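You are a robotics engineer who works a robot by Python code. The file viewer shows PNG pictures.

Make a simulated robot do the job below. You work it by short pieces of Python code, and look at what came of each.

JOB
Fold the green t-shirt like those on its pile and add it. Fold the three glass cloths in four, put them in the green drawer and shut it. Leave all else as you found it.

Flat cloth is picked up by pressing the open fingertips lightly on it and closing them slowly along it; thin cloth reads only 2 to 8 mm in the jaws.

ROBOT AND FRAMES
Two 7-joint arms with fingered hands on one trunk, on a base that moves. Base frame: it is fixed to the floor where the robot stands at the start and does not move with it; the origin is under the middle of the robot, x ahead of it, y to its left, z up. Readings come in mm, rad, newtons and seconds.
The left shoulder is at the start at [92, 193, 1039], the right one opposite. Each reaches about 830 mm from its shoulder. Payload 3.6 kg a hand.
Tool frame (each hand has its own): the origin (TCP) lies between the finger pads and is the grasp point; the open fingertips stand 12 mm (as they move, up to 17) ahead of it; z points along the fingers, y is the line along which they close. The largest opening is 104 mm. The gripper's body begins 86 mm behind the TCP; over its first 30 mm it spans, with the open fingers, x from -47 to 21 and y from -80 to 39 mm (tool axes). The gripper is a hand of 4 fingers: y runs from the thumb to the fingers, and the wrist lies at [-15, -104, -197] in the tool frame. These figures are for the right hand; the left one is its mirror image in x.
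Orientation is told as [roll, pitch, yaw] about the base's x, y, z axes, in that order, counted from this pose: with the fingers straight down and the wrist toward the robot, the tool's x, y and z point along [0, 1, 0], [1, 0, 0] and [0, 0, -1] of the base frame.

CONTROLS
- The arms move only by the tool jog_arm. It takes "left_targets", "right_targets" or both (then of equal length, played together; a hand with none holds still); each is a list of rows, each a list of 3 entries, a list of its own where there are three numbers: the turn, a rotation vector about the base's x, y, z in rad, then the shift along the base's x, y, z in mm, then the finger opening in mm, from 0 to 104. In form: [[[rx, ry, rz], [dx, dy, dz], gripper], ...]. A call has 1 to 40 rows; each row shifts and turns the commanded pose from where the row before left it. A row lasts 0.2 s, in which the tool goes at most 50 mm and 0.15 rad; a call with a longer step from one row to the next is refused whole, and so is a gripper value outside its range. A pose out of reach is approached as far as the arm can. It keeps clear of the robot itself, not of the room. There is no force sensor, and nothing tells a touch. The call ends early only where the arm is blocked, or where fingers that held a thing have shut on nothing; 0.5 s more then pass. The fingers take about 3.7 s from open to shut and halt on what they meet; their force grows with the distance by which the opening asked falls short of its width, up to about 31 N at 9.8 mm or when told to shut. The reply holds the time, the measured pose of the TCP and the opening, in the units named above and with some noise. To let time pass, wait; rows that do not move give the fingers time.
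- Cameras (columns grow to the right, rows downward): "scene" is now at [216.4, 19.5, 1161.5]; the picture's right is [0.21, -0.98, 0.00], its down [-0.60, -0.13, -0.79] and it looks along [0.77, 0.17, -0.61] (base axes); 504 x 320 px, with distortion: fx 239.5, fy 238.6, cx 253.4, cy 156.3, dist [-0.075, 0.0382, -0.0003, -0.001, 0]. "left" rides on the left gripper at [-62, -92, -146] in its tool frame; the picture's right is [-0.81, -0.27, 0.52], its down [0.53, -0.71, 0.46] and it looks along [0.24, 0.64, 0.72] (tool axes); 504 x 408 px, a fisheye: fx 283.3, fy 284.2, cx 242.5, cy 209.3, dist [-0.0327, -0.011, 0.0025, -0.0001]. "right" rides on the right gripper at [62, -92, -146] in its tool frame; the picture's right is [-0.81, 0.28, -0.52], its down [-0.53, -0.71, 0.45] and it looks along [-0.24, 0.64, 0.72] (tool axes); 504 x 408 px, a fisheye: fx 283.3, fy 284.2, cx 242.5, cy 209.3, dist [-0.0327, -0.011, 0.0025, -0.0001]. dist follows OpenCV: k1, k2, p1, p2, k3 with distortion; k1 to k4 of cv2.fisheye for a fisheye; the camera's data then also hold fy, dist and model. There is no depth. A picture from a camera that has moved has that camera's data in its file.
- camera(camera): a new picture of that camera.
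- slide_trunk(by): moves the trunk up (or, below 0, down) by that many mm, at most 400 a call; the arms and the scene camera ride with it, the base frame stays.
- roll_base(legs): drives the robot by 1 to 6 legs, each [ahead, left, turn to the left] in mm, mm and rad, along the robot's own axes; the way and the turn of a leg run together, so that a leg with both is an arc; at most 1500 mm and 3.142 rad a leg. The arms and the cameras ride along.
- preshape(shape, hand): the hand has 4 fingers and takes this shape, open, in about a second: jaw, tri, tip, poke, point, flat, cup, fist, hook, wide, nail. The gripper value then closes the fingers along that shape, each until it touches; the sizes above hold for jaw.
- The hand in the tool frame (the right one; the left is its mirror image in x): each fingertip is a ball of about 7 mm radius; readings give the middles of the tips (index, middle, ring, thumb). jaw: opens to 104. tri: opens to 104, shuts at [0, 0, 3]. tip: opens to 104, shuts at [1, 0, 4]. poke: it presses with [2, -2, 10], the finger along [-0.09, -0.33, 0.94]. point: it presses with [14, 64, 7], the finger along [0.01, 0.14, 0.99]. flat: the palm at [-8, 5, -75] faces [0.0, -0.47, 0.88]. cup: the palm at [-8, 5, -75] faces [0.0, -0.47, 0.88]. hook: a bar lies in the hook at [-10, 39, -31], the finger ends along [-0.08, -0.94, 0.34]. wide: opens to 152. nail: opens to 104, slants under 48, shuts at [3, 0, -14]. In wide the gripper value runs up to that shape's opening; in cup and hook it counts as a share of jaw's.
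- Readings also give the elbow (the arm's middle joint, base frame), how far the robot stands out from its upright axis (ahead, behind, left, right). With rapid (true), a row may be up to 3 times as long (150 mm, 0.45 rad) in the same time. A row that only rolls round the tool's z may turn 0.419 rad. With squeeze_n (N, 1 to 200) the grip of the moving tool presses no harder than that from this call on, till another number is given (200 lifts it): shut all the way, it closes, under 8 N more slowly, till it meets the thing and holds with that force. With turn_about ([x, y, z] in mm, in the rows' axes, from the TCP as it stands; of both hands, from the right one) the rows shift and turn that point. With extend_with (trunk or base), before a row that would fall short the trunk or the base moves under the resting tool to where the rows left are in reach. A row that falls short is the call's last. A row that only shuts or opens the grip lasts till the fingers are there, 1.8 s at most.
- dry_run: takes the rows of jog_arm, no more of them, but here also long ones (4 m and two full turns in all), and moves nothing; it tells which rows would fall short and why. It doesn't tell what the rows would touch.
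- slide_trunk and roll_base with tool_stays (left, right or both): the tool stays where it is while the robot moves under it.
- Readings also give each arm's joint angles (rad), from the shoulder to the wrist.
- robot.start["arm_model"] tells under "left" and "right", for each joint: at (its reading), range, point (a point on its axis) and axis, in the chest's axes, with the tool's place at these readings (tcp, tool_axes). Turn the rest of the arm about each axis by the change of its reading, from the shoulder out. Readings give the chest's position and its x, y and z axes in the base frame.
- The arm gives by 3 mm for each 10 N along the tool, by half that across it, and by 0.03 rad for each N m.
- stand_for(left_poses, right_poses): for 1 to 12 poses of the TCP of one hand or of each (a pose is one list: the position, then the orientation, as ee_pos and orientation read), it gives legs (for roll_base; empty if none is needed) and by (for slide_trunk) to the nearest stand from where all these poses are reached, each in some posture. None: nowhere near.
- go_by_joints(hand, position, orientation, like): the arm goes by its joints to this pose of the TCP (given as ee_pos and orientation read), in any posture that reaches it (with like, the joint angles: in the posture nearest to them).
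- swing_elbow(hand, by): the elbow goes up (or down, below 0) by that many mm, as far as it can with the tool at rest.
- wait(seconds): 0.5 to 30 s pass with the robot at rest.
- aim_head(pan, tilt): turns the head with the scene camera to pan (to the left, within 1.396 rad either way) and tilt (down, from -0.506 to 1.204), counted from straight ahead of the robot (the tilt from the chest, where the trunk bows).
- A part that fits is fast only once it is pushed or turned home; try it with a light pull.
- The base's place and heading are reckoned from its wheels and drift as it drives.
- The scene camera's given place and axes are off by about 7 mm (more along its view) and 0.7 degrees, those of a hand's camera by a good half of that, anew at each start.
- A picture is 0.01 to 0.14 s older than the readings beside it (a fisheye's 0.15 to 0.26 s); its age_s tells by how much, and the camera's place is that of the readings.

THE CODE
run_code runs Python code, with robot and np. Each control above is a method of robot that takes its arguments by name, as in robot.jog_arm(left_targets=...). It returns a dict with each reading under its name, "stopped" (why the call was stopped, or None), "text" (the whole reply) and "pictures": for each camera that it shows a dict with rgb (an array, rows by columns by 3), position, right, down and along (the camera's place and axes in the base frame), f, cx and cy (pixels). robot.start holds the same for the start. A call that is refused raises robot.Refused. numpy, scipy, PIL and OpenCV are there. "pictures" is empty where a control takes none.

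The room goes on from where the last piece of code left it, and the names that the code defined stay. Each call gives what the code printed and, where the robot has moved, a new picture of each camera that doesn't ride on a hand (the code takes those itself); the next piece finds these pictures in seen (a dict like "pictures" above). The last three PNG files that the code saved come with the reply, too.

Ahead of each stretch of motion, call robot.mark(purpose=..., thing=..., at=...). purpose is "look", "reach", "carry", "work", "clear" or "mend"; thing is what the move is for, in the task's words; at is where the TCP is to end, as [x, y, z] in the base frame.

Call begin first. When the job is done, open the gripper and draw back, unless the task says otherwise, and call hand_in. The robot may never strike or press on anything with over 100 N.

Request:
begin()

```text
The code runs in /workdir/runs/start0.
time_s: 0.0
left_ee_pos: [543.8, 208.1, 891.1]
left_orientation: [-0.002, 0.0, 0.0]
left_finger_gap: 103.8
left_shape: jaw
left_fingertips: [[-6.0, 58.9, 2.3], [10.7, 59.2, 3.9], [27.8, 60.2, 0.3], [-0.1, -59.2, 2.0]]
left_joint angles: [1.393, 0.517, -0.257, 2.093, 0.592, -2.007, 0.506]
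left_elbow: [304.0, 340.0, 861.0]
right_ee_pos: [532.6, -233.6, 838.6]
right_orientation: [-0.002, 0.0, 0.0]
right_finger_gap: 103.8
right_shape: jaw
right_fingertips: [[6.2, 58.0, 2.8], [-10.3, 58.7, 3.9], [-27.6, 58.5, -0.2], [0.0, -59.0, 2.2]]
right_joint angles: [1.511, 1.033, -0.752, 2.138, 0.883, -1.504, 0.859]
right_elbow: [243.0, -450.0, 944.0]
trunk travel left (down, up): [-267.0, 269.0]
robot x, y, heading: [-0.4, 4.2, 0.002]
stands out: [620.0, 290.0, 410.0, 530.0]
chest position: [76.3, 0.0, 1051.0]
chest axes: [[0.8102, 0.0, -0.5862], [0.0, 1.0, 0.0], [0.5862, 0.0, 0.8102]]
head pan, tilt: [0.211, 0.661]
at 0 s; pictures: scene
```

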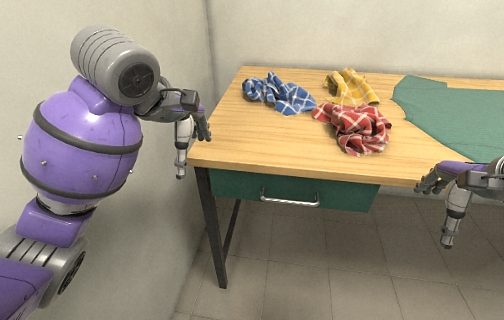

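```python
import json
print(robot.start.keys())
for k,v in robot.start.items():
    if k not in('pictures','text'): print(k, v)
p=robot.start['pictures']['scene']
print({k:v for k,v in p.items() if k!='rgb'})
from PIL import Image
def save(p,name,s=2):
    im=Image.fromarray(p['rgb']); im=im.resize((im.width*s,im.height*s),Image.LANCZOS); im.save(name)
save(p,'s0.png',3)
for c in ('left','right'):
    r=robot.camera(camera=c); save(r['pictures'][c],c+'.png')
    print({k:v for k,v in r['pictures'][c].items() if k!='rgb'})
```

```text
dict_keys(['stopped', 'text', 'time_s', 'left_ee_pos', 'left_orientation', 'left_finger_gap', 'left_shape', 'left_fingertips', 'left_joint angles', 'left_elbow', 'right_ee_pos', 'right_orientation', 'right_finger_gap', 'right_shape', 'right_fingertips', 'right_joint angles', 'right_elbow', 'trunk travel left (down, up)', 'robot x, y, heading', 'stands out', 'chest position', 'chest axes', 'head pan, tilt', 'pictures', 'arm_model'])
stopped None
time_s 0.0
left_ee_pos [543.8, 208.1, 891.1]
left_orientation [-0.002, 0.0, 0.0]
left_finger_gap 103.8
left_shape jaw
left_fingertips [[-6.0, 58.9, 2.3], [10.7, 59.2, 3.9], [27.8, 60.2, 0.3], [-0.1, -59.2, 2.0]]
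left_joint angles [1.393, 0.517, -0.257, 2.093, 0.592, -2.007, 0.506]
left_elbow [304.0, 340.0, 861.0]
right_ee_pos [532.6, -233.6, 838.6]
right_orientation [-0.002, 0.0, 0.0]
right_finger_gap 103.8
right_shape jaw
right_fingertips [[6.2, 58.0, 2.8], [-10.3, 58.7, 3.9], [-27.6, 58.5, -0.2], [0.0, -59.0, 2.2]]
right_joint angles [1.511, 1.033, -0.752, 2.138, 0.883, -1.504, 0.859]
right_elbow [243.0, -450.0, 944.0]
trunk travel left (down, up) [-267.0, 269.0]
robot x, y, heading [-0.4, 4.2, 0.002]
stands out [620.0, 290.0, 410.0, 530.0]
chest position [76.3, 0.0, 1051.0]
chest axes [[0.8102, 0.0, -0.5862], [0.0, 1.0, 0.0], [0.5862, 0.0, 0.8102]]
head pan, tilt [0.211, 0.661]
arm_model {'left': {'at': [1.39312, 0.51574, -0.25674, 2.09265, 0.59097, -2.008, 0.50562], 'range': [[-1.15192, 2.96706], [-0.40143, 2.56563], [-2.56563, 2.56563], [0.03491, 2.51327], [-2.86234, 2.86234], [-2.00713, 2.00713], [-3.00197, 3.00197]], 'point': [[20.0, 124.6, 0.0], [20.0, 192.6, 0.0], [100.1, 238.8, -14.4], [295.7, 340.0, -20.9], [305.8, 309.0, 70.1], [272.2, 223.3, 243.0], [324.8, 223.3, 226.8]], 'axis': [[0.0, -1.0, 0.0], [0.1768, 0.0, 0.9842], [-0.8562, -0.4932, 0.1538], [0.4246, -0.8414, -0.3343], [0.1717, 0.4374, -0.8827], [-0.1426, -0.8756, -0.4616], [-0.9558, 0.0007, 0.294]], 'slides': [False, False, False, False, False, False, False], 'tcp': [472.5, 208.1, 144.5], 'tool_axes': [[0.0003, 1.0, -0.0016], [0.81, 0.0007, 0.5864], [0.5864, -0.0014, -0.81]]}, 'right': {'at': [1.51058, 1.03323, -0.75154, 2.13838, 0.88244, -1.50465, 0.85923], 'range': [[-1.15192, 2.96706], [-0.40143, 2.56563], [-2.56563, 2.56563], [0.03491, 2.51327], [-2.86234, 2.86234], [-2.00713, 2.00713], [-3.00197, 3.00197]], 'point': [[20.0, -124.6, 0.0], [20.0, -192.6, 0.0], [67.8, -273.0, -2.9], [197.8, -450.4, 10.6],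 [243.8, -396.3, 76.2], [294.0, -248.2, 194.1], [346.5, -248.3, 177.9]], 'axis': [[0.0, -1.0, 0.0], [-0.0601, 0.0, -0.9982], [0.5111, -0.859, -0.0308], [-0.5854, -0.3741, 0.7193], [0.2559, 0.7566, 0.6017], [0.2223, -0.6518, 0.725], [0.9556, -0.0017, -0.2945]], 'slides': [False, False, False, False, False, False, False], 'tcp': [494.2, -233.6, 95.4], 'tool_axes': [[0.0012, 1.0, -0.002], [0.8103, 0.0002, 0.586], [0.586, -0.0023, -0.8103]]}}
{'position': array([ 216.4,   19.5, 1161.5]), 'right': array([ 0.2103, -0.9776,  0.    ]), 'down': array([-0.601 , -0.1293, -0.7887]), 'along': array([ 0.7711,  0.1659, -0.6147]), 'f': 239.5, 'cx': 253.4, 'cy': 156.3, 'fy': 238.6, 'dist': array([-0.075 ,  0.0382, -0.0003, -0.001 ,  0.    ]), 'model': 'radial', 'age_s': 0.042}
{'position': array([ 452.1,  146.6, 1036. ]), 'right': array([-0.2737, -0.8113, -0.5166]), 'down': array([-0.7138,  0.5313, -0.4562]), 'along': array([ 0.6446,  0.2439, -0.7245]), 'f': 283.3, 'cx': 242.5, 'cy': 209.3, 'fy': 284.2, 'dist': array([-0.0327, -0.011 ,  0.0025, -0.0001]), 'model': 'fisheye', 'age_s': 0.25}
{'position': array([ 441.1, -170.9,  984.7]), 'right': array([ 0.2759, -0.8092,  0.5187]), 'down': array([-0.7129, -0.5343, -0.4543]), 'along': array([ 0.6447, -0.2444, -0.7243]), 'f': 283.3, 'cx': 242.5, 'cy': 209.3, 'fy': 284.2, 'dist': array([-0.0327, -0.011 ,  0.0025, -0.0001]), 'model': 'fisheye', 'age_s': 0.198}
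at 0 s; pictures: s0.png, left.png, right.png
```

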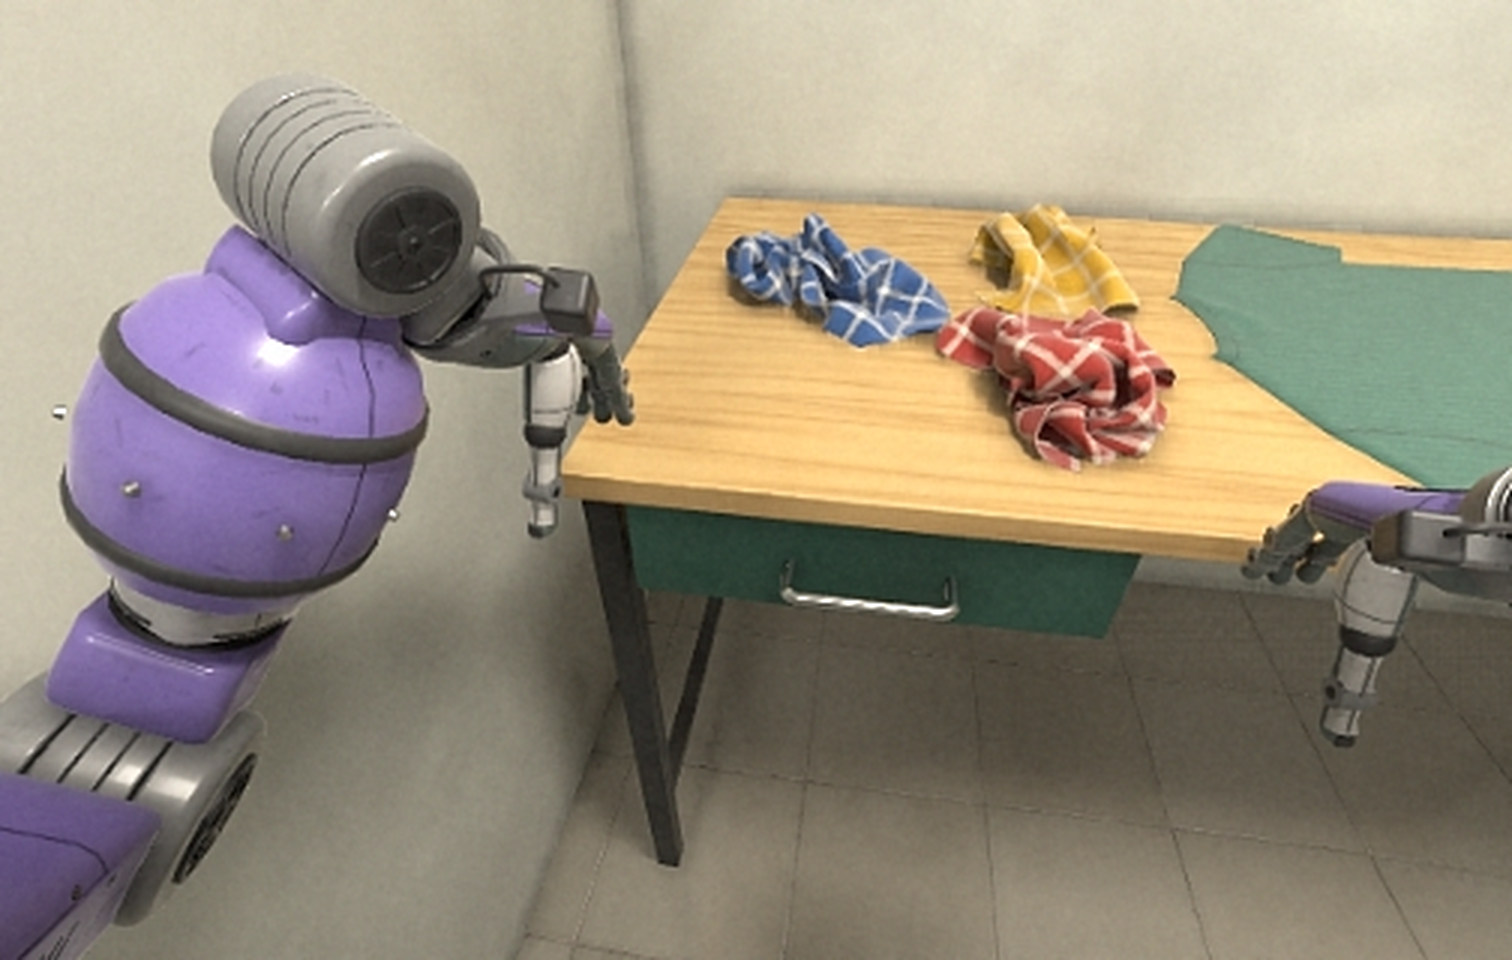

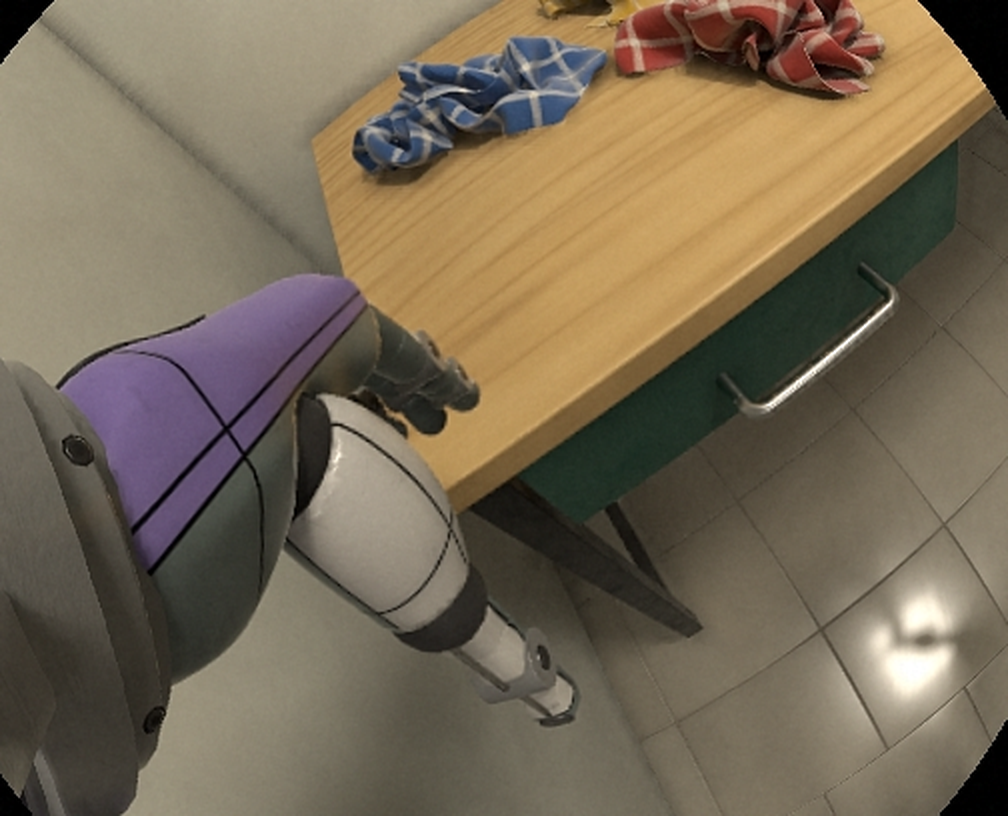

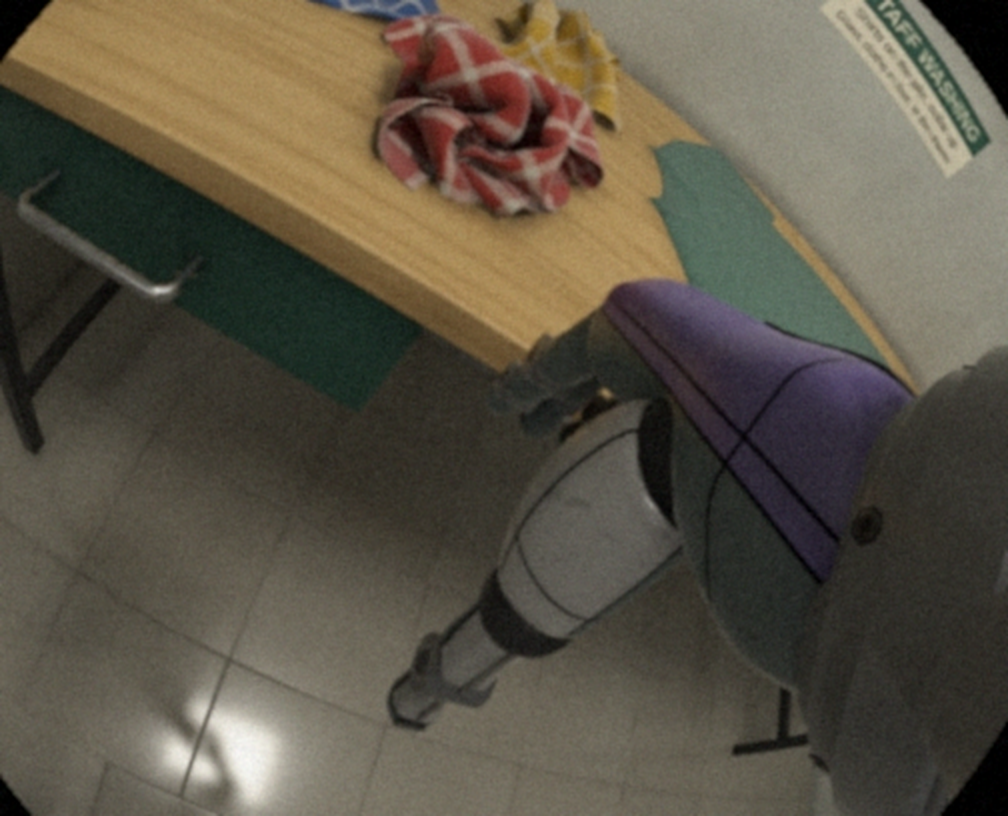

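```python
P0=robot.start['pictures']['scene']
PL0=robot.camera(camera='left')['pictures']['left']; PR0=robot.camera(camera='right')['pictures']['right']
robot.mark(purpose='look',thing='green t-shirt and its pile',at=[533,-234,839])
r=robot.aim_head(pan=-0.55,tilt=0.35)
print(r['text'])
P1=robot.camera(camera='scene')['pictures']['scene']
save(P1,'s1.png',3)
print({k:v for k,v in P1.items() if k!='rgb'})
```

```text
time_s: 1.5
left_ee_pos: [543.8, 208.1, 891.1]
left_orientation: [-0.002, 0.0, 0.0]
left_finger_gap: 103.8
left_shape: jaw
left_fingertips: [[-6.0, 58.9, 2.3], [10.7, 59.2, 3.9], [27.8, 60.2, 0.3], [-0.1, -59.2, 2.0]]
left_joint angles: [1.393, 0.515, -0.257, 2.093, 0.592, -2.007, 0.506]
left_elbow: [304.0, 340.0, 861.0]
right_ee_pos: [532.6, -233.6, 838.6]
right_orientation: [-0.002, 0.0, 0.0]
right_finger_gap: 103.8
right_shape: jaw
right_fingertips: [[6.2, 58.0, 2.8], [-10.3, 58.7, 3.9], [-27.6, 58.5, -0.2], [0.0, -59.0, 2.2]]
right_joint angles: [1.511, 1.033, -0.752, 2.138, 0.883, -1.504, 0.859]
right_elbow: [243.0, -450.0, 944.0]
trunk travel left (down, up): [-267.0, 269.0]
robot x, y, heading: [-0.4, 4.2, 0.002]
stands out: [620.0, 290.0, 410.0, 530.0]
chest position: [76.3, 0.0, 1051.0]
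chest axes: [[0.8102, 0.0, -0.5862], [0.0, 1.0, 0.0], [0.5862, 0.0, 0.8102]]
head pan, tilt: [-0.548, 0.349]
{'position': array([ 211.7,  -52.6, 1192. ]), 'right': array([-0.5217, -0.8531,  0.    ]), 'down': array([-0.2921,  0.1787, -0.9395]), 'along': array([ 0.8015, -0.4902, -0.3424]), 'f': 239.5, 'cx': 253.4, 'cy': 156.3, 'fy': 238.6, 'dist': array([-0.075 ,  0.0382, -0.0003, -0.001 ,  0.    ]), 'model': 'radial', 'age_s': 0.049}
at 2 s; pictures: scene, s1.png
```

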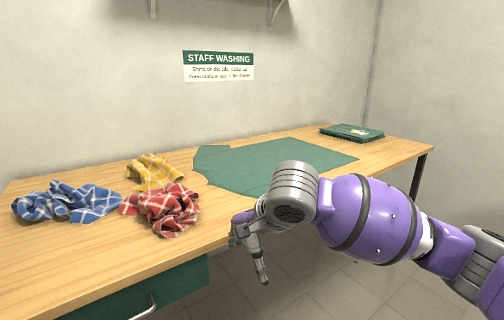

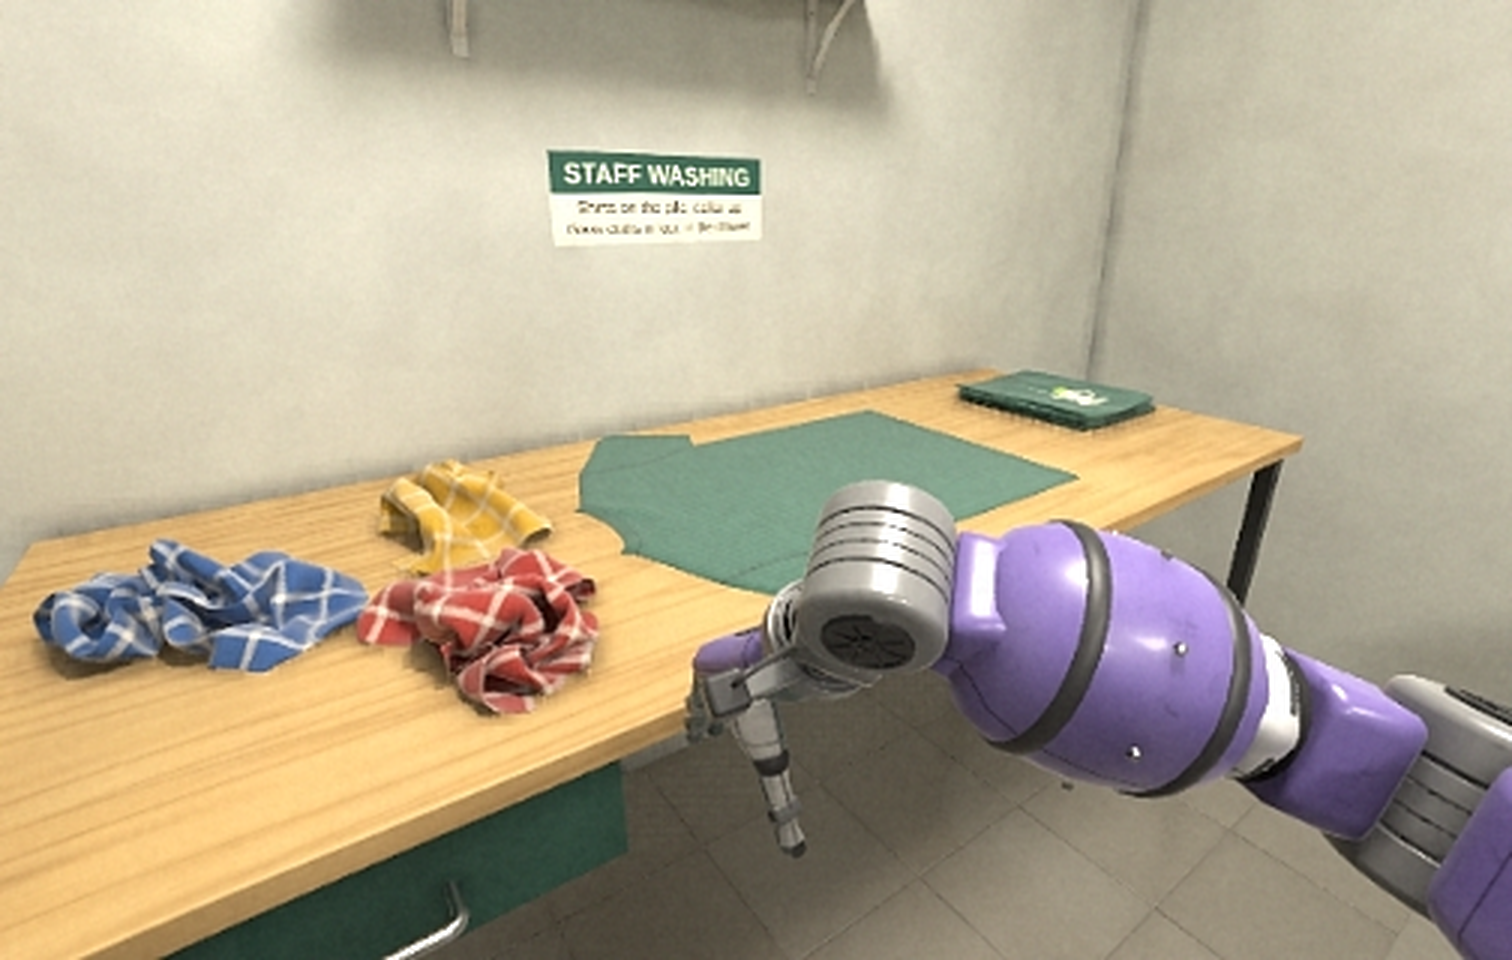

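```python
import cv2
from PIL import ImageDraw
def Kmat(p): return np.array([[p['f'],0,p['cx']],[0,p['fy'],p['cy']],[0,0,1.]])
def Rm(p): return np.array([p['right'],p['down'],p['along']],float)
def ray(p,u,v):
    pt=np.array([[[u,v]]],float)
    if p['model']=='fisheye': n=cv2.fisheye.undistortPoints(pt,Kmat(p),np.array(p['dist'],float))
    else: n=cv2.undistortPointsIter(pt,Kmat(p),np.array(p['dist'],float),None,None,(3,100,1e-9))
    d=Rm(p).T@np.array([n[0,0,0],n[0,0,1],1.]); return d/np.linalg.norm(d)
def onz(p,u,v,z):
    d=ray(p,u,v); o=np.array(p['position'],float); return o+d*(z-o[2])/d[2]
def proj(p,X):
    X=np.atleast_2d(np.array(X,float)); c=(X-np.array(p['position']))@Rm(p).T
    if p['model']=='fisheye':
        r=np.hypot(c[:,0],c[:,1])+1e-9; th=np.arctan2(r,c[:,2]); k=p['dist']
        td=th*(1+k[0]*th**2+k[1]*th**4+k[2]*th**6+k[3]*th**8)
        return np.stack([p['f']*td*c[:,0]/r+p['cx'],p['fy']*td*c[:,1]/r+p['cy']],1)
    z=np.where(c[:,2]>1,c[:,2],1e-3)
    x=c[:,0]/z;y=c[:,1]/z;r2=x*x+y*y;k=p['dist']
    s=1+k[0]*r2+k[1]*r2**2+k[4]*r2**3
    xd=x*s+2*k[2]*x*y+k[3]*(r2+2*x*x); yd=y*s+k[2]*(r2+2*y*y)+2*k[3]*x*y
    return np.stack([p['f']*xd+p['cx'],p['fy']*yd+p['cy']],1)
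def tri(*obs):
    A=np.zeros((3,3));b=np.zeros(3)
    for p,u,v in obs:
        d=ray(p,u,v);M=np.eye(3)-np.outer(d,d);A+=M;b+=M@np.array(p['position'])
    X=np.linalg.solve(A,b)
    return X.round(1),[round(float(np.linalg.norm(np.cross(X-p['position'],ray(p,u,v)))),1) for p,u,v in obs]
def s3(u,v,s=3): return ((u+.5)/s-.5,(v+.5)/s-.5)
print('handle L',tri((P0,*s3(790,597)),(PL0,*s3(757,410,2)),(PR0,*s3(25,208,2))))
print('handle R',tri((P0,*s3(953,613)),(PL0,*s3(893,297,2)),(PR0,*s3(163,292,2)),(P1,*s3(460,925))))
print('blue tip',tri((P0,*s3(858,347)),(PL0,*s3(563,122,2)),(P1,*s3(262,672))))
print('far left corner',tri((P0,*s3(727,197)),(PL0,*s3(312,141,2))))
print('collar',tri((P0,*s3(1215,360)),(PR0,*s3(652,200,2)),(P1,*s3(622,554))))
print('collar2',tri((P0,*s3(1172,298)),(PR0,*s3(655,150,2)),(P1,*s3(580,510))))
print('drawer br',tri((P0,*s3(1105,638)),(PR0,*s3(358,410,2)),(P1,*s3(628,850))))
print('leg',tri((P0,*s3(678,866)),(PL0,*s3(700,630,2)),(PR0,*s3(40,448,2))))
def crop(p,box,s,name):
    im=Image.fromarray(p['rgb']).crop(box); im=im.resize((im.width*s,im.height*s),Image.BICUBIC); im.save(name)
crop(P1,(170,40,270,90),10,'c1.png'); crop(P1,(300,110,400,160),10,'c2.png')
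```

```text
handle L (array([617.7,  83.1, 712.2]), [2.1, 2.7, 2.0])
handle R (array([626.4, -50.9, 714.4]), [1.7, 2.7, 3.3, 3.9])
blue tip (array([913.3,  60.1, 793.9]), [3.0, 0.9, 2.1])
far left corner (array([1394.6,  334.2,  795.4]), [4.3, 4.3])
collar (array([ 950. , -309.2,  804.9]), [2.1, 1.0, 2.2])
collar2 (array([1129.1, -313.2,  796.2]), [4.5, 2.2, 3.5])
drawer br (array([ 662.2, -191. ,  672.6]), [2.1, 1.4, 3.1])
leg (array([667.7, 254.4,  -2. ]), [7.9, 4.1, 8.4])
at 2 s; pictures: c1.png, c2.png
```

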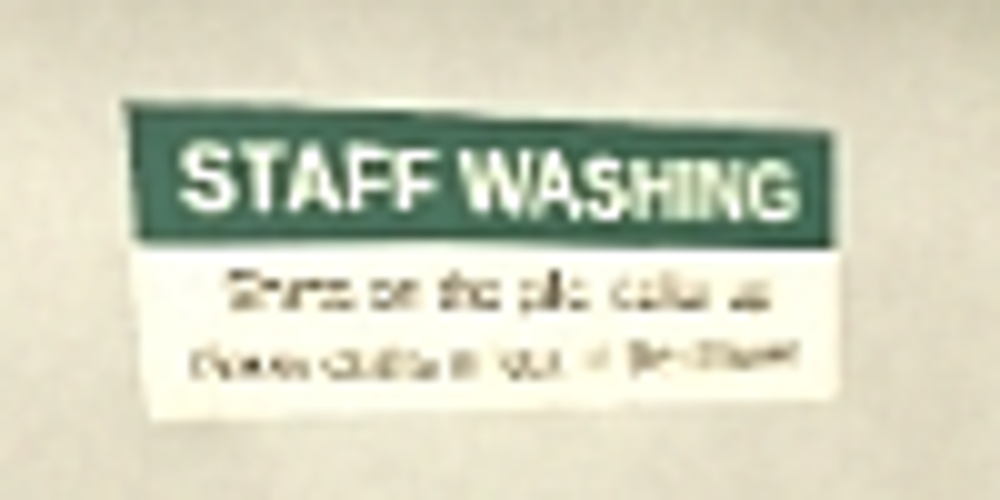

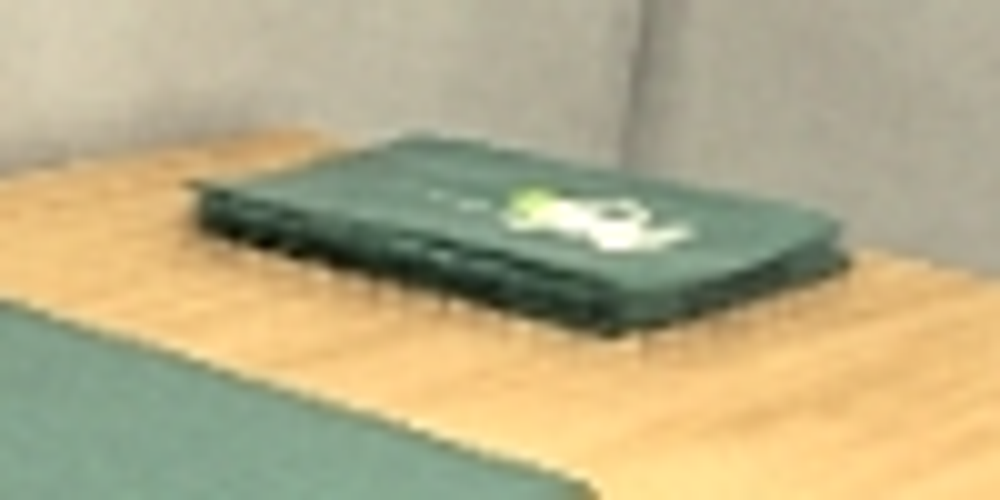

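```python
ZT=795
def top(p,z=None,xr=(550,1450),yr=(-1900,400),s=0.65,name=None,grid=100,marks=()):
    z=ZT if z is None else z
    W=int((yr[1]-yr[0])*s);H=int((xr[1]-xr[0])*s)
    ys=yr[1]-(np.arange(W)+.5)/s; xs=xr[1]-(np.arange(H)+.5)/s
    X,Y=np.meshgrid(xs,ys,indexing='ij')
    Pts=np.stack([X.ravel(),Y.ravel(),np.full(X.size,z)],1)
    uv=proj(p,Pts).astype(np.float32)
    uv=np.clip(uv,-1000,3000)
    im=cv2.remap(p['rgb'],uv[:,0].reshape(H,W),uv[:,1].reshape(H,W),cv2.INTER_CUBIC)
    raw=im.copy()
    I=Image.fromarray(im).convert('RGBA');ov=Image.new('RGBA',I.size,(0,0,0,0));d=ImageDraw.Draw(ov)
    if grid:
        for x in range(int(np.ceil(xr[0]/grid))*grid,int(xr[1]),grid):
            v=(xr[1]-x)*s; d.line([(0,v),(W,v)],fill=(255,255,255,70)); d.text((2,v-11),str(x),fill=(255,0,255,255))
        for y in range(int(np.ceil(yr[0]/grid))*grid,int(yr[1]),grid):
            u=(yr[1]-y)*s; d.line([(u,0),(u,H)],fill=(255,255,255,70)); d.text((u+2,2),str(y),fill=(255,0,255,255))
    for m in marks:
        u=(yr[1]-m[1])*s;v=(xr[1]-m[0])*s; d.ellipse([u-3,v-3,u+3,v+3],outline=(0,255,255,255))
    I=Image.alpha_composite(I,ov).convert('RGB')
    if name: I.save(name)
    return raw
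top(P1,name='t1.png'); top(P0,name='t0.png',yr=(-800,400),s=1.2);
```

```text
at 2 s; pictures: t1.png, t0.png
```

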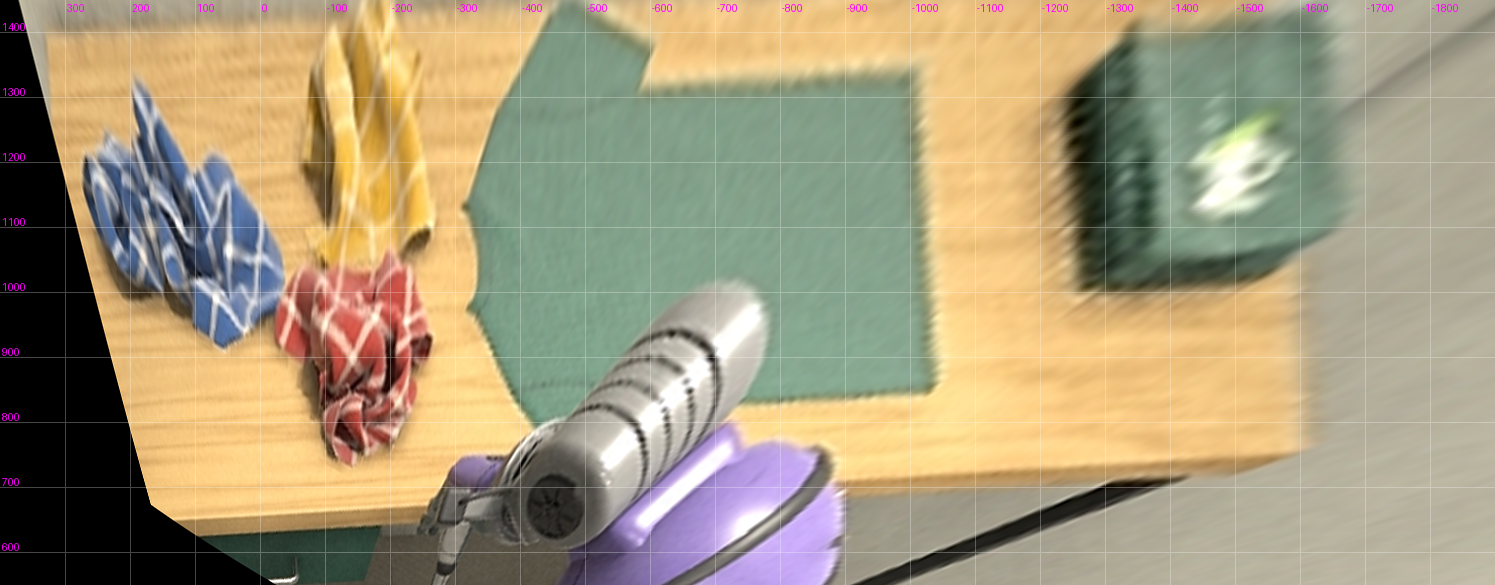

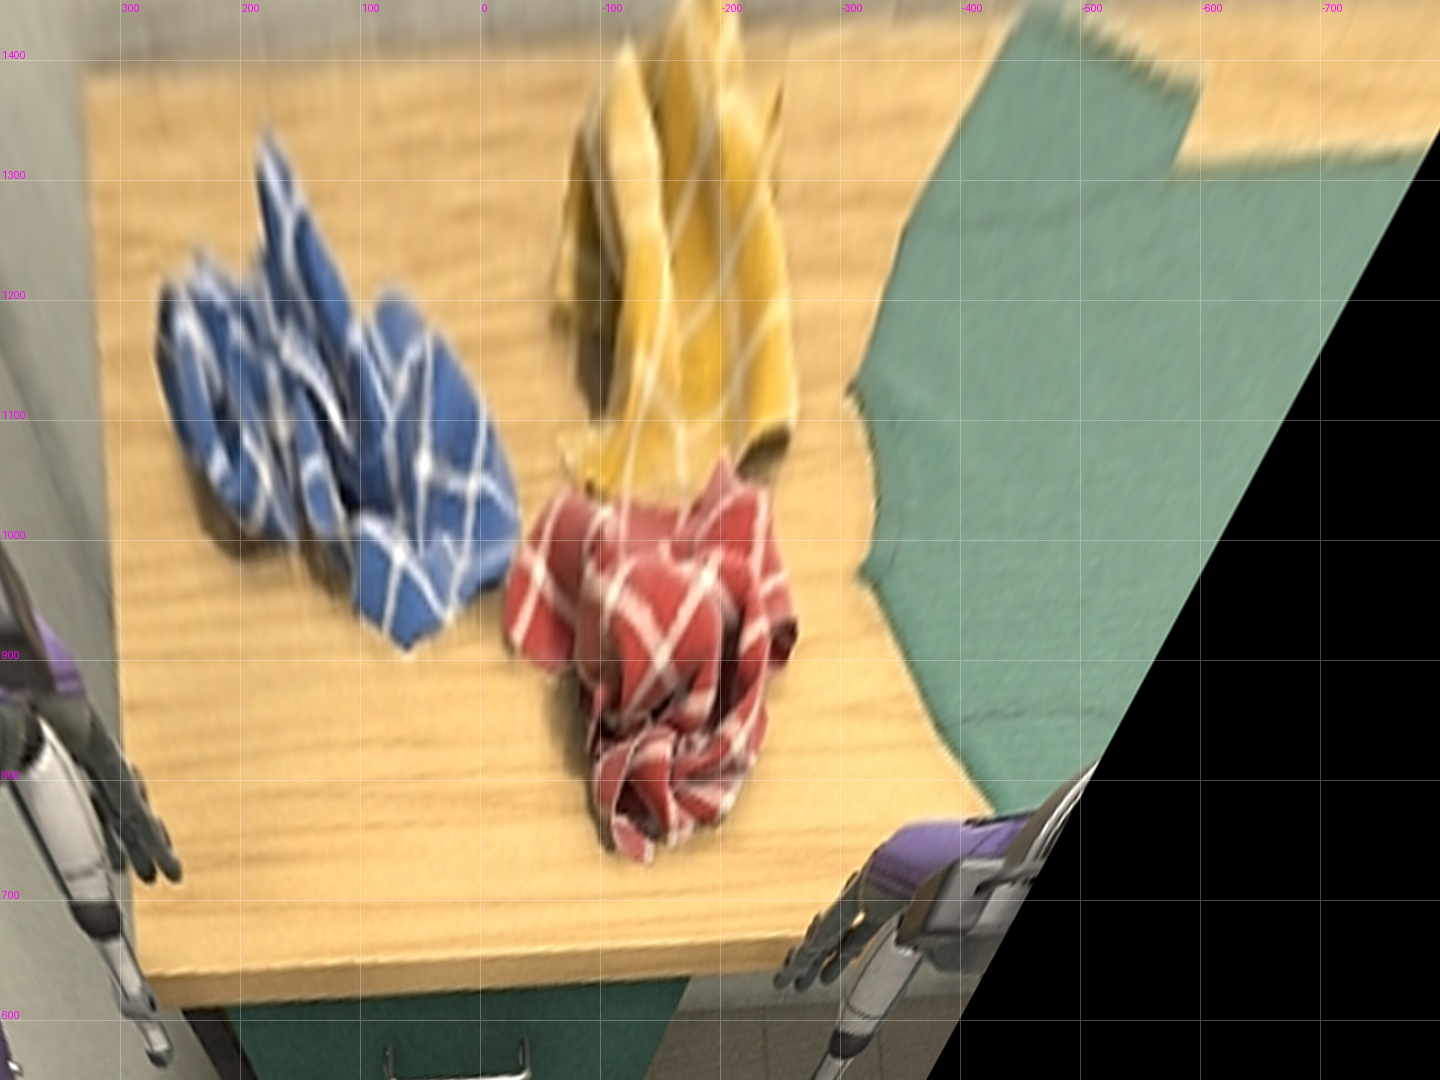

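```python
import time
r=robot.stand_for(left_poses=[[1380,-520,805,0,0,0.06],[720,-560,805,0,0,0.06]],right_poses=[[1320,-980,805,0,0,0.06],[860,-1000,805,0,0,0.06]])
print(r['text'])
r=robot.stand_for(left_poses=[[1380,-520,805,0,-0.3,0.06]],right_poses=[[1320,-980,805,0,-0.3,0.06]])
print(r['text'])
r=robot.dry_run(left_targets=[[[0,0,0],[d,0,-86 if d==100 else 0],100] for d in (100,50,50,50,50,50,50)])
print(r['text'])
print([m for m in dir(robot) if not m.startswith('_')])
```

```text
legs: None
by: None
legs: [[675.0, -675.0, 0.0]]
by: 100.0
left hand would fall short: row 5, 6, 7 (row 5: the arm is stretched; short by 46.0 mm and 0.0 rad; no clear posture reaches the last pose from here; it does with the base 200.0 mm ahead and 0.0 to the left; with extend_with the robot looks for a place from which the rows are in reach)
left fingertips at the last pose, as now bent (base frame): [[1002.0, 202.0, 802.0], [1003.0, 219.0, 801.0], [1004.0, 236.0, 805.0], [885.0, 208.0, 803.0]]
['Refused', 'start']
at 2 s; pictures: scene
```

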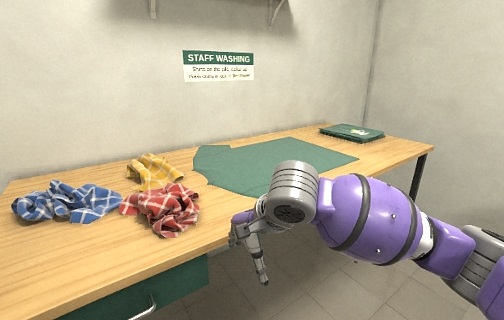

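```python
def st(r,full=False):
    global S
    S=r
    print('t',r['time_s'],'stopped',r['stopped'])
    for h in ('left','right'):
        print(h,r[h+'_ee_pos'],r[h+'_orientation'],'gap',r[h+'_finger_gap'],'q',r[h+'_joint angles'],'elb',r[h+'_elbow'])
    print('base',r['robot x, y, heading'],'out',r['stands out'],'chest',r['chest position'],r['chest axes'][0],'trunk',r['trunk travel left (down, up)'])
    if full or r['stopped']: print(r['text'])
robot.mark(purpose='reach',thing='green t-shirt',at=[830,-900,960])
st(robot.slide_trunk(by=120))
st(robot.roll_base(legs=[[270,-740,0.058]]))
r=robot.aim_head(pan=-0.6,tilt=0.6)
P2=robot.camera(camera='scene')['pictures']['scene']
save(P2,'s1.png',3)
```

```text
t 3.5 stopped None
left [543.8, 208.2, 1010.8] [-0.002, 0.0, 0.0] gap 103.8 q [1.326, 0.494, -0.271, 2.011, 0.571, -1.984, 0.471] elb [295.0, 333.0, 982.0]
right [532.6, -233.9, 958.3] [0.0, 0.0, 0.0] gap 103.8 q [1.269, 0.848, -0.506, 2.061, 0.785, -1.646, 0.691] elb [241.0, -417.0, 1013.0]
base [-0.4, 4.2, 0.002] out [620.0, 260.0, 400.0, 500.0] chest [55.8, -0.0, 1162.6] [0.8721, 0.0, -0.4894] trunk [-387.0, 149.0]
t 10.2 stopped None
left [823.8, -486.2, 1011.3] [-0.002, -0.002, 0.058] gap 103.8 q [1.326, 0.494, -0.271, 2.011, 0.571, -1.984, 0.473] elb [569.0, -375.0, 982.0]
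right [837.9, -927.8, 958.6] [0.0, -0.002, 0.058] gap 103.8 q [1.269, 0.848, -0.508, 2.061, 0.785, -1.646, 0.693] elb [557.0, -1127.0, 1013.0]
base [290.5, -721.7, 0.059] out [620.0, 260.0, 400.0, 500.0] chest [348.5, -722.1, 1162.6] [0.8707, 0.0502, -0.4892] trunk [-386.0, 150.0]
at 11 s; pictures: scene, s1.png
```

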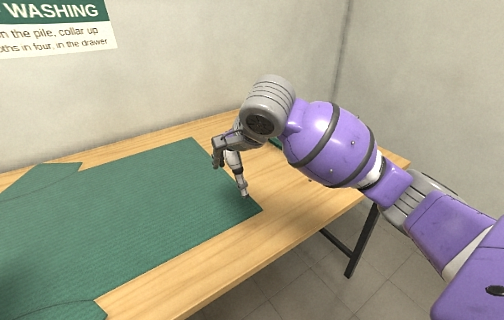

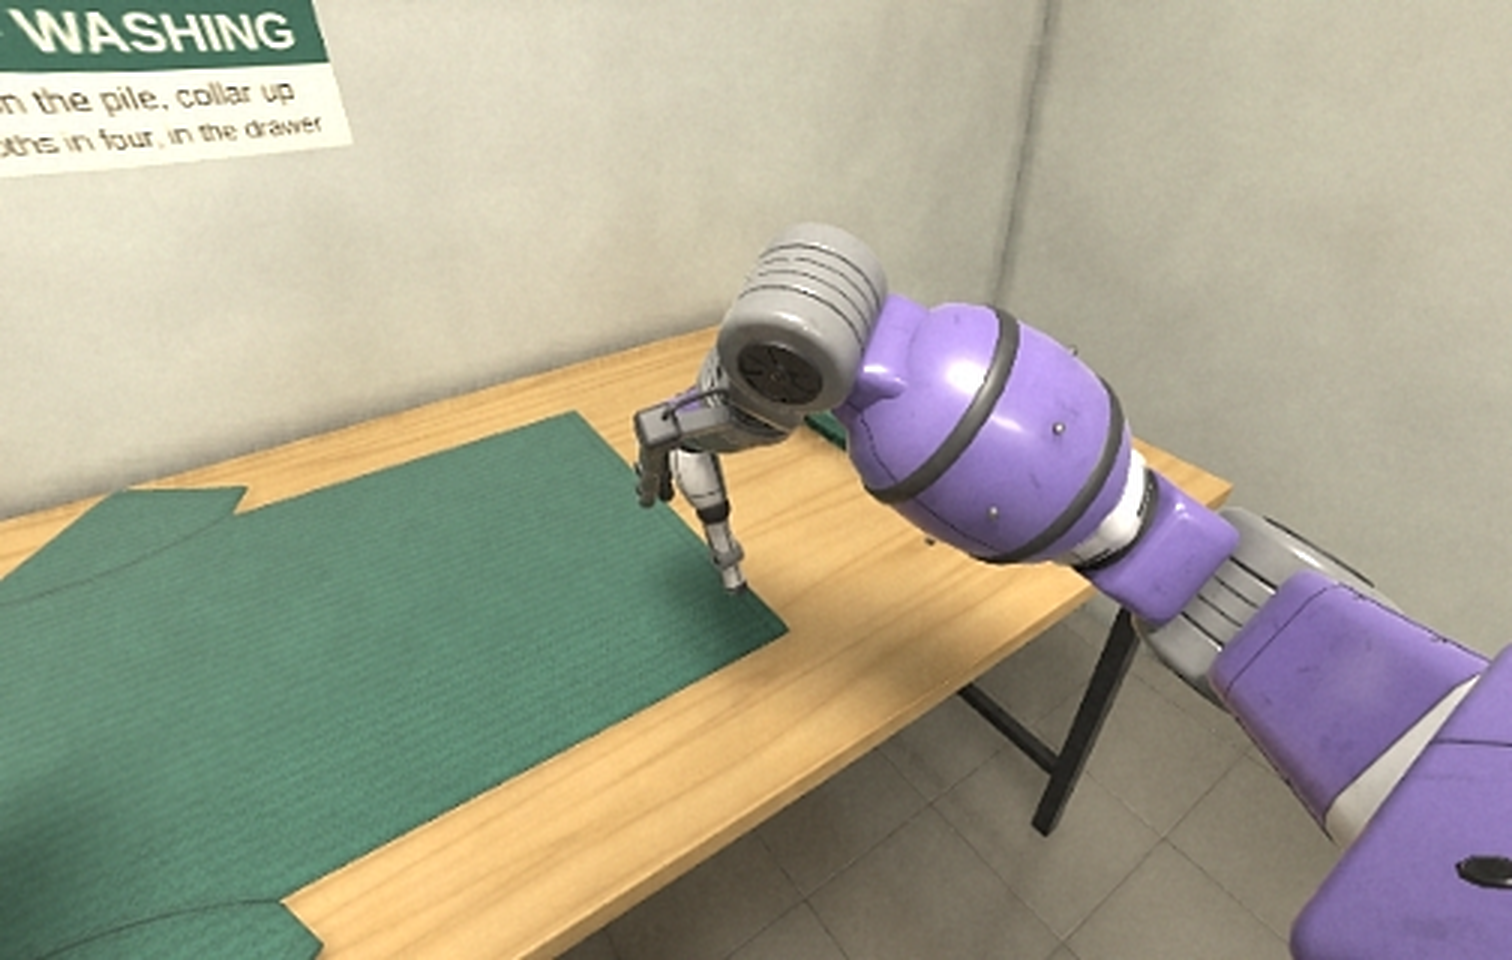

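```python
def cam(c): return robot.camera(camera=c)['pictures'][c]
PR=cam('right');PL=cam('left')
save(PR,'right.png');save(PL,'left.png')
robot.mark(purpose='look',thing='room between the body and the table',at=[838,-928,958])
robot.aim_head(pan=0,tilt=1.2)
P3=cam('scene');save(P3,'s1.png',3)
print({k:v for k,v in P3.items() if k!='rgb'})
```

```text
{'position': array([ 450.4, -715.5, 1236.6]), 'right': array([ 0.0569, -0.9984,  0.    ]), 'down': array([-0.9306, -0.0531, -0.3621]), 'along': array([ 0.3615,  0.0206, -0.9321]), 'f': 239.5, 'cx': 253.4, 'cy': 156.3, 'fy': 238.6, 'dist': array([-0.075 ,  0.0382, -0.0003, -0.001 ,  0.    ]), 'model': 'radial', 'age_s': 0.044}
at 13 s; pictures: scene, right.png, left.png, s1.png
```

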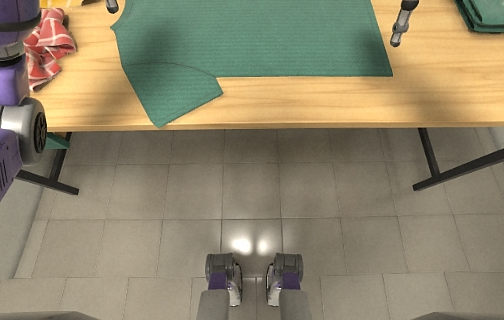

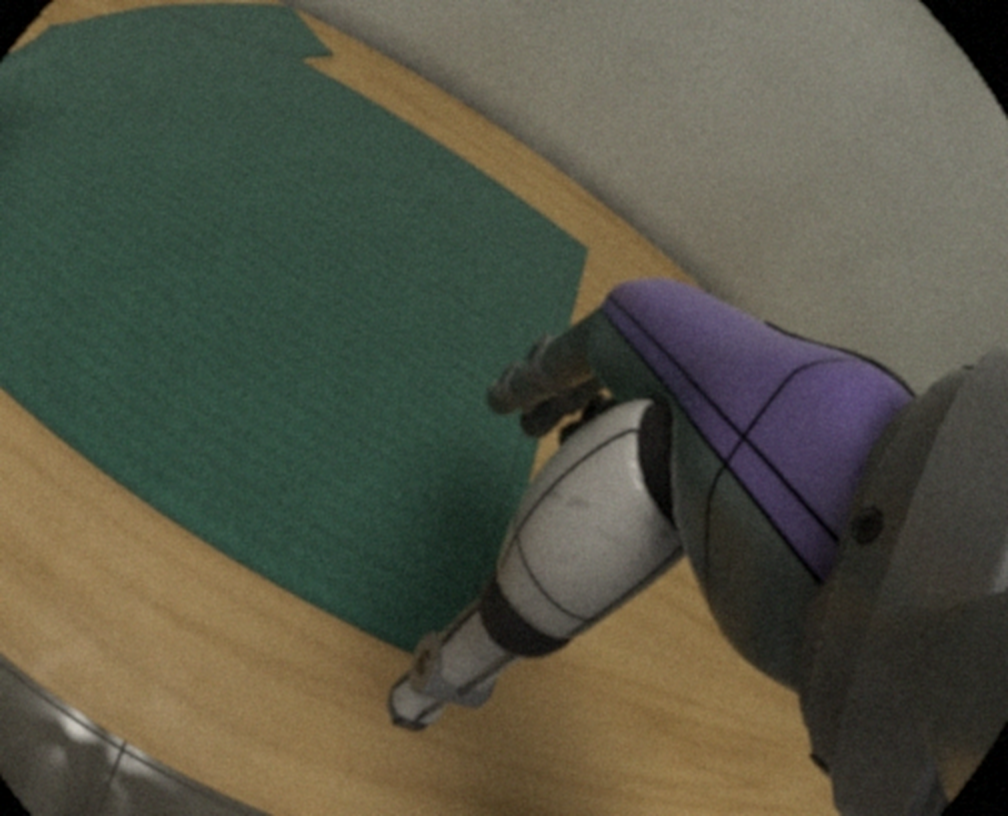

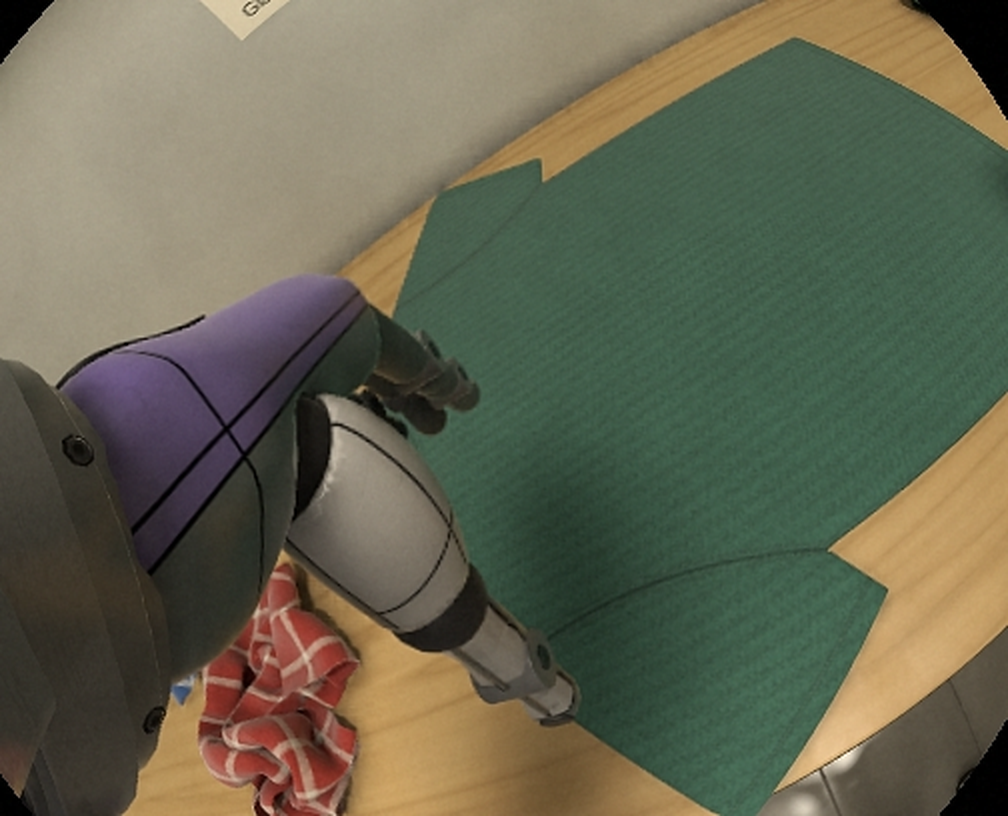

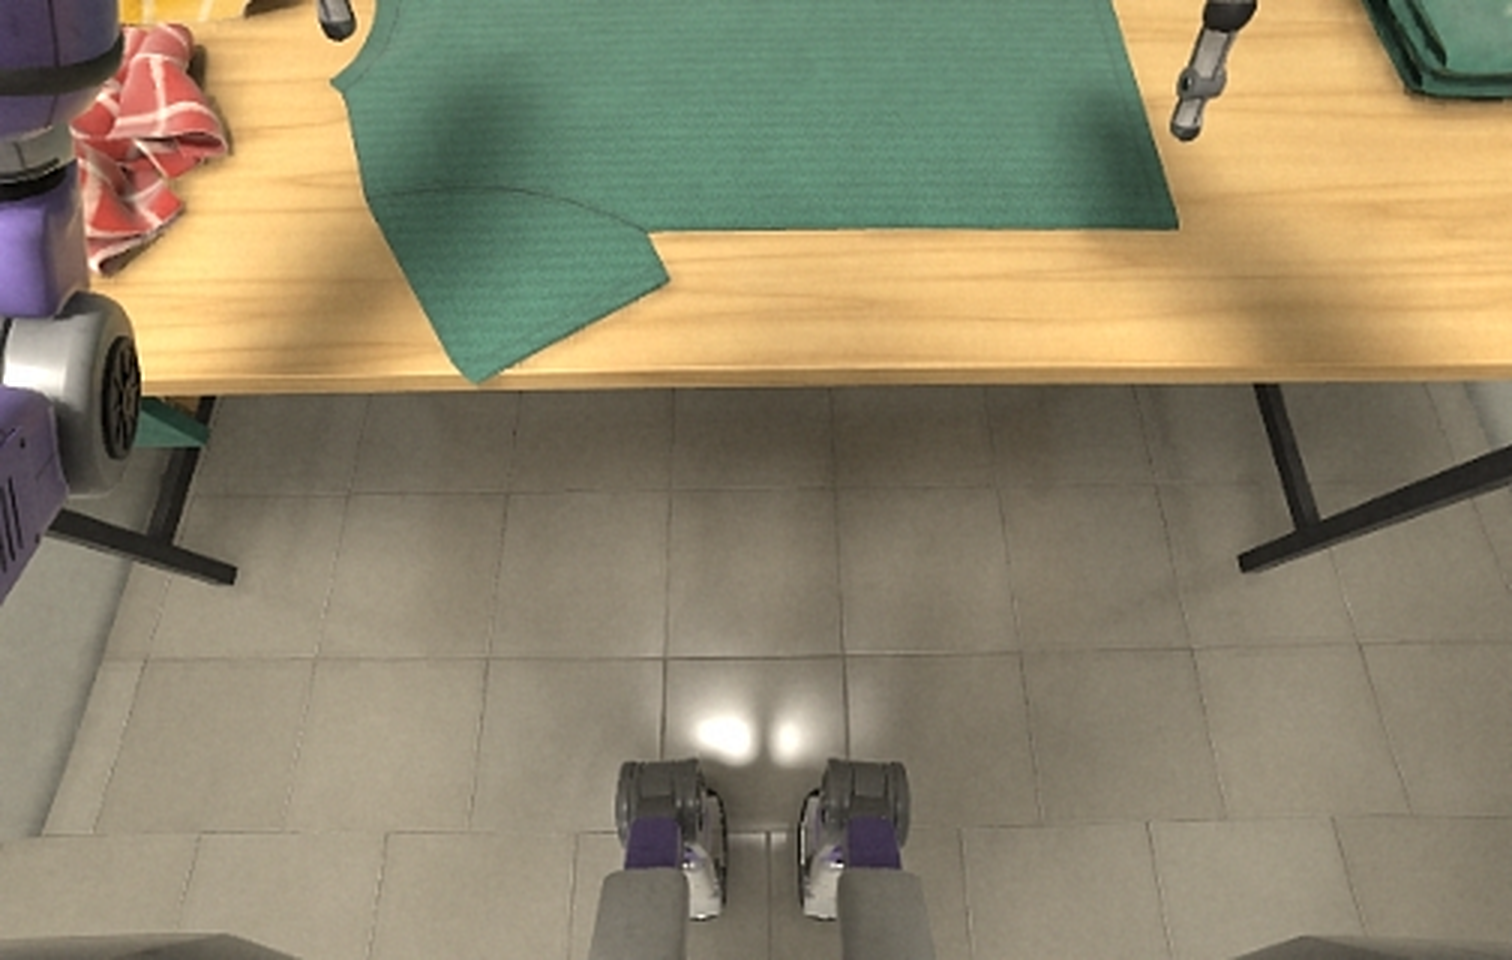

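```python
print('near armpit',tri((P3,*s3(650,233)),(PL,*s3(828,550,2)),(P2,*s3(282,901))))
print('near sleeve low',tri((P3,*s3(669,280)),(PL,*s3(888,590,2)),(P2,*s3(324,945))))
print('near hem',tri((P3,*s3(1179,228)),(P2,*s3(790,631))))
print('far hem',tri((PR,*s3(588,248,2)),(PL,*s3(795,37,2)),(P2,*s3(575,410))))
print('far armpit',tri((PR,*s3(303,61,2)),(PL,*s3(542,183,2)),(P2,*s3(234,516))))
print('far sleeve low',tri((PR,*s3(334,55,2)),(PL,*s3(541,158,2)),(P2,*s3(248,487))))
top(P3,name='t0.png',xr=(600,1100),yr=(-1500,0),s=1.0);top(PL,name='t1.png',xr=(600,1550),yr=(-1300,0),s=1.0);top(P2,name='t2.png',xr=(600,1550),yr=(-1700,-300),s=1.0);
```

```text
near armpit (array([ 816.2, -608. ,  791. ]), [1.3, 2.7, 3.2])
near sleeve low (array([ 770.4, -630.1,  795.6]), [1.9, 1.8, 3.7])
near hem (array([  860.6, -1033.5,   777.5]), [0.7, 0.7])
far hem (array([1334.8, -984.8,  800.9]), [4.0, 2.8, 4.5])
far armpit (array([1314.6, -571.5,  796.8]), [3.0, 4.5, 6.6])
far sleeve low (array([1353.3, -588.8,  806. ]), [3.1, 3.9, 6.3])
at 13 s; pictures: t0.png, t1.png, t2.png
```

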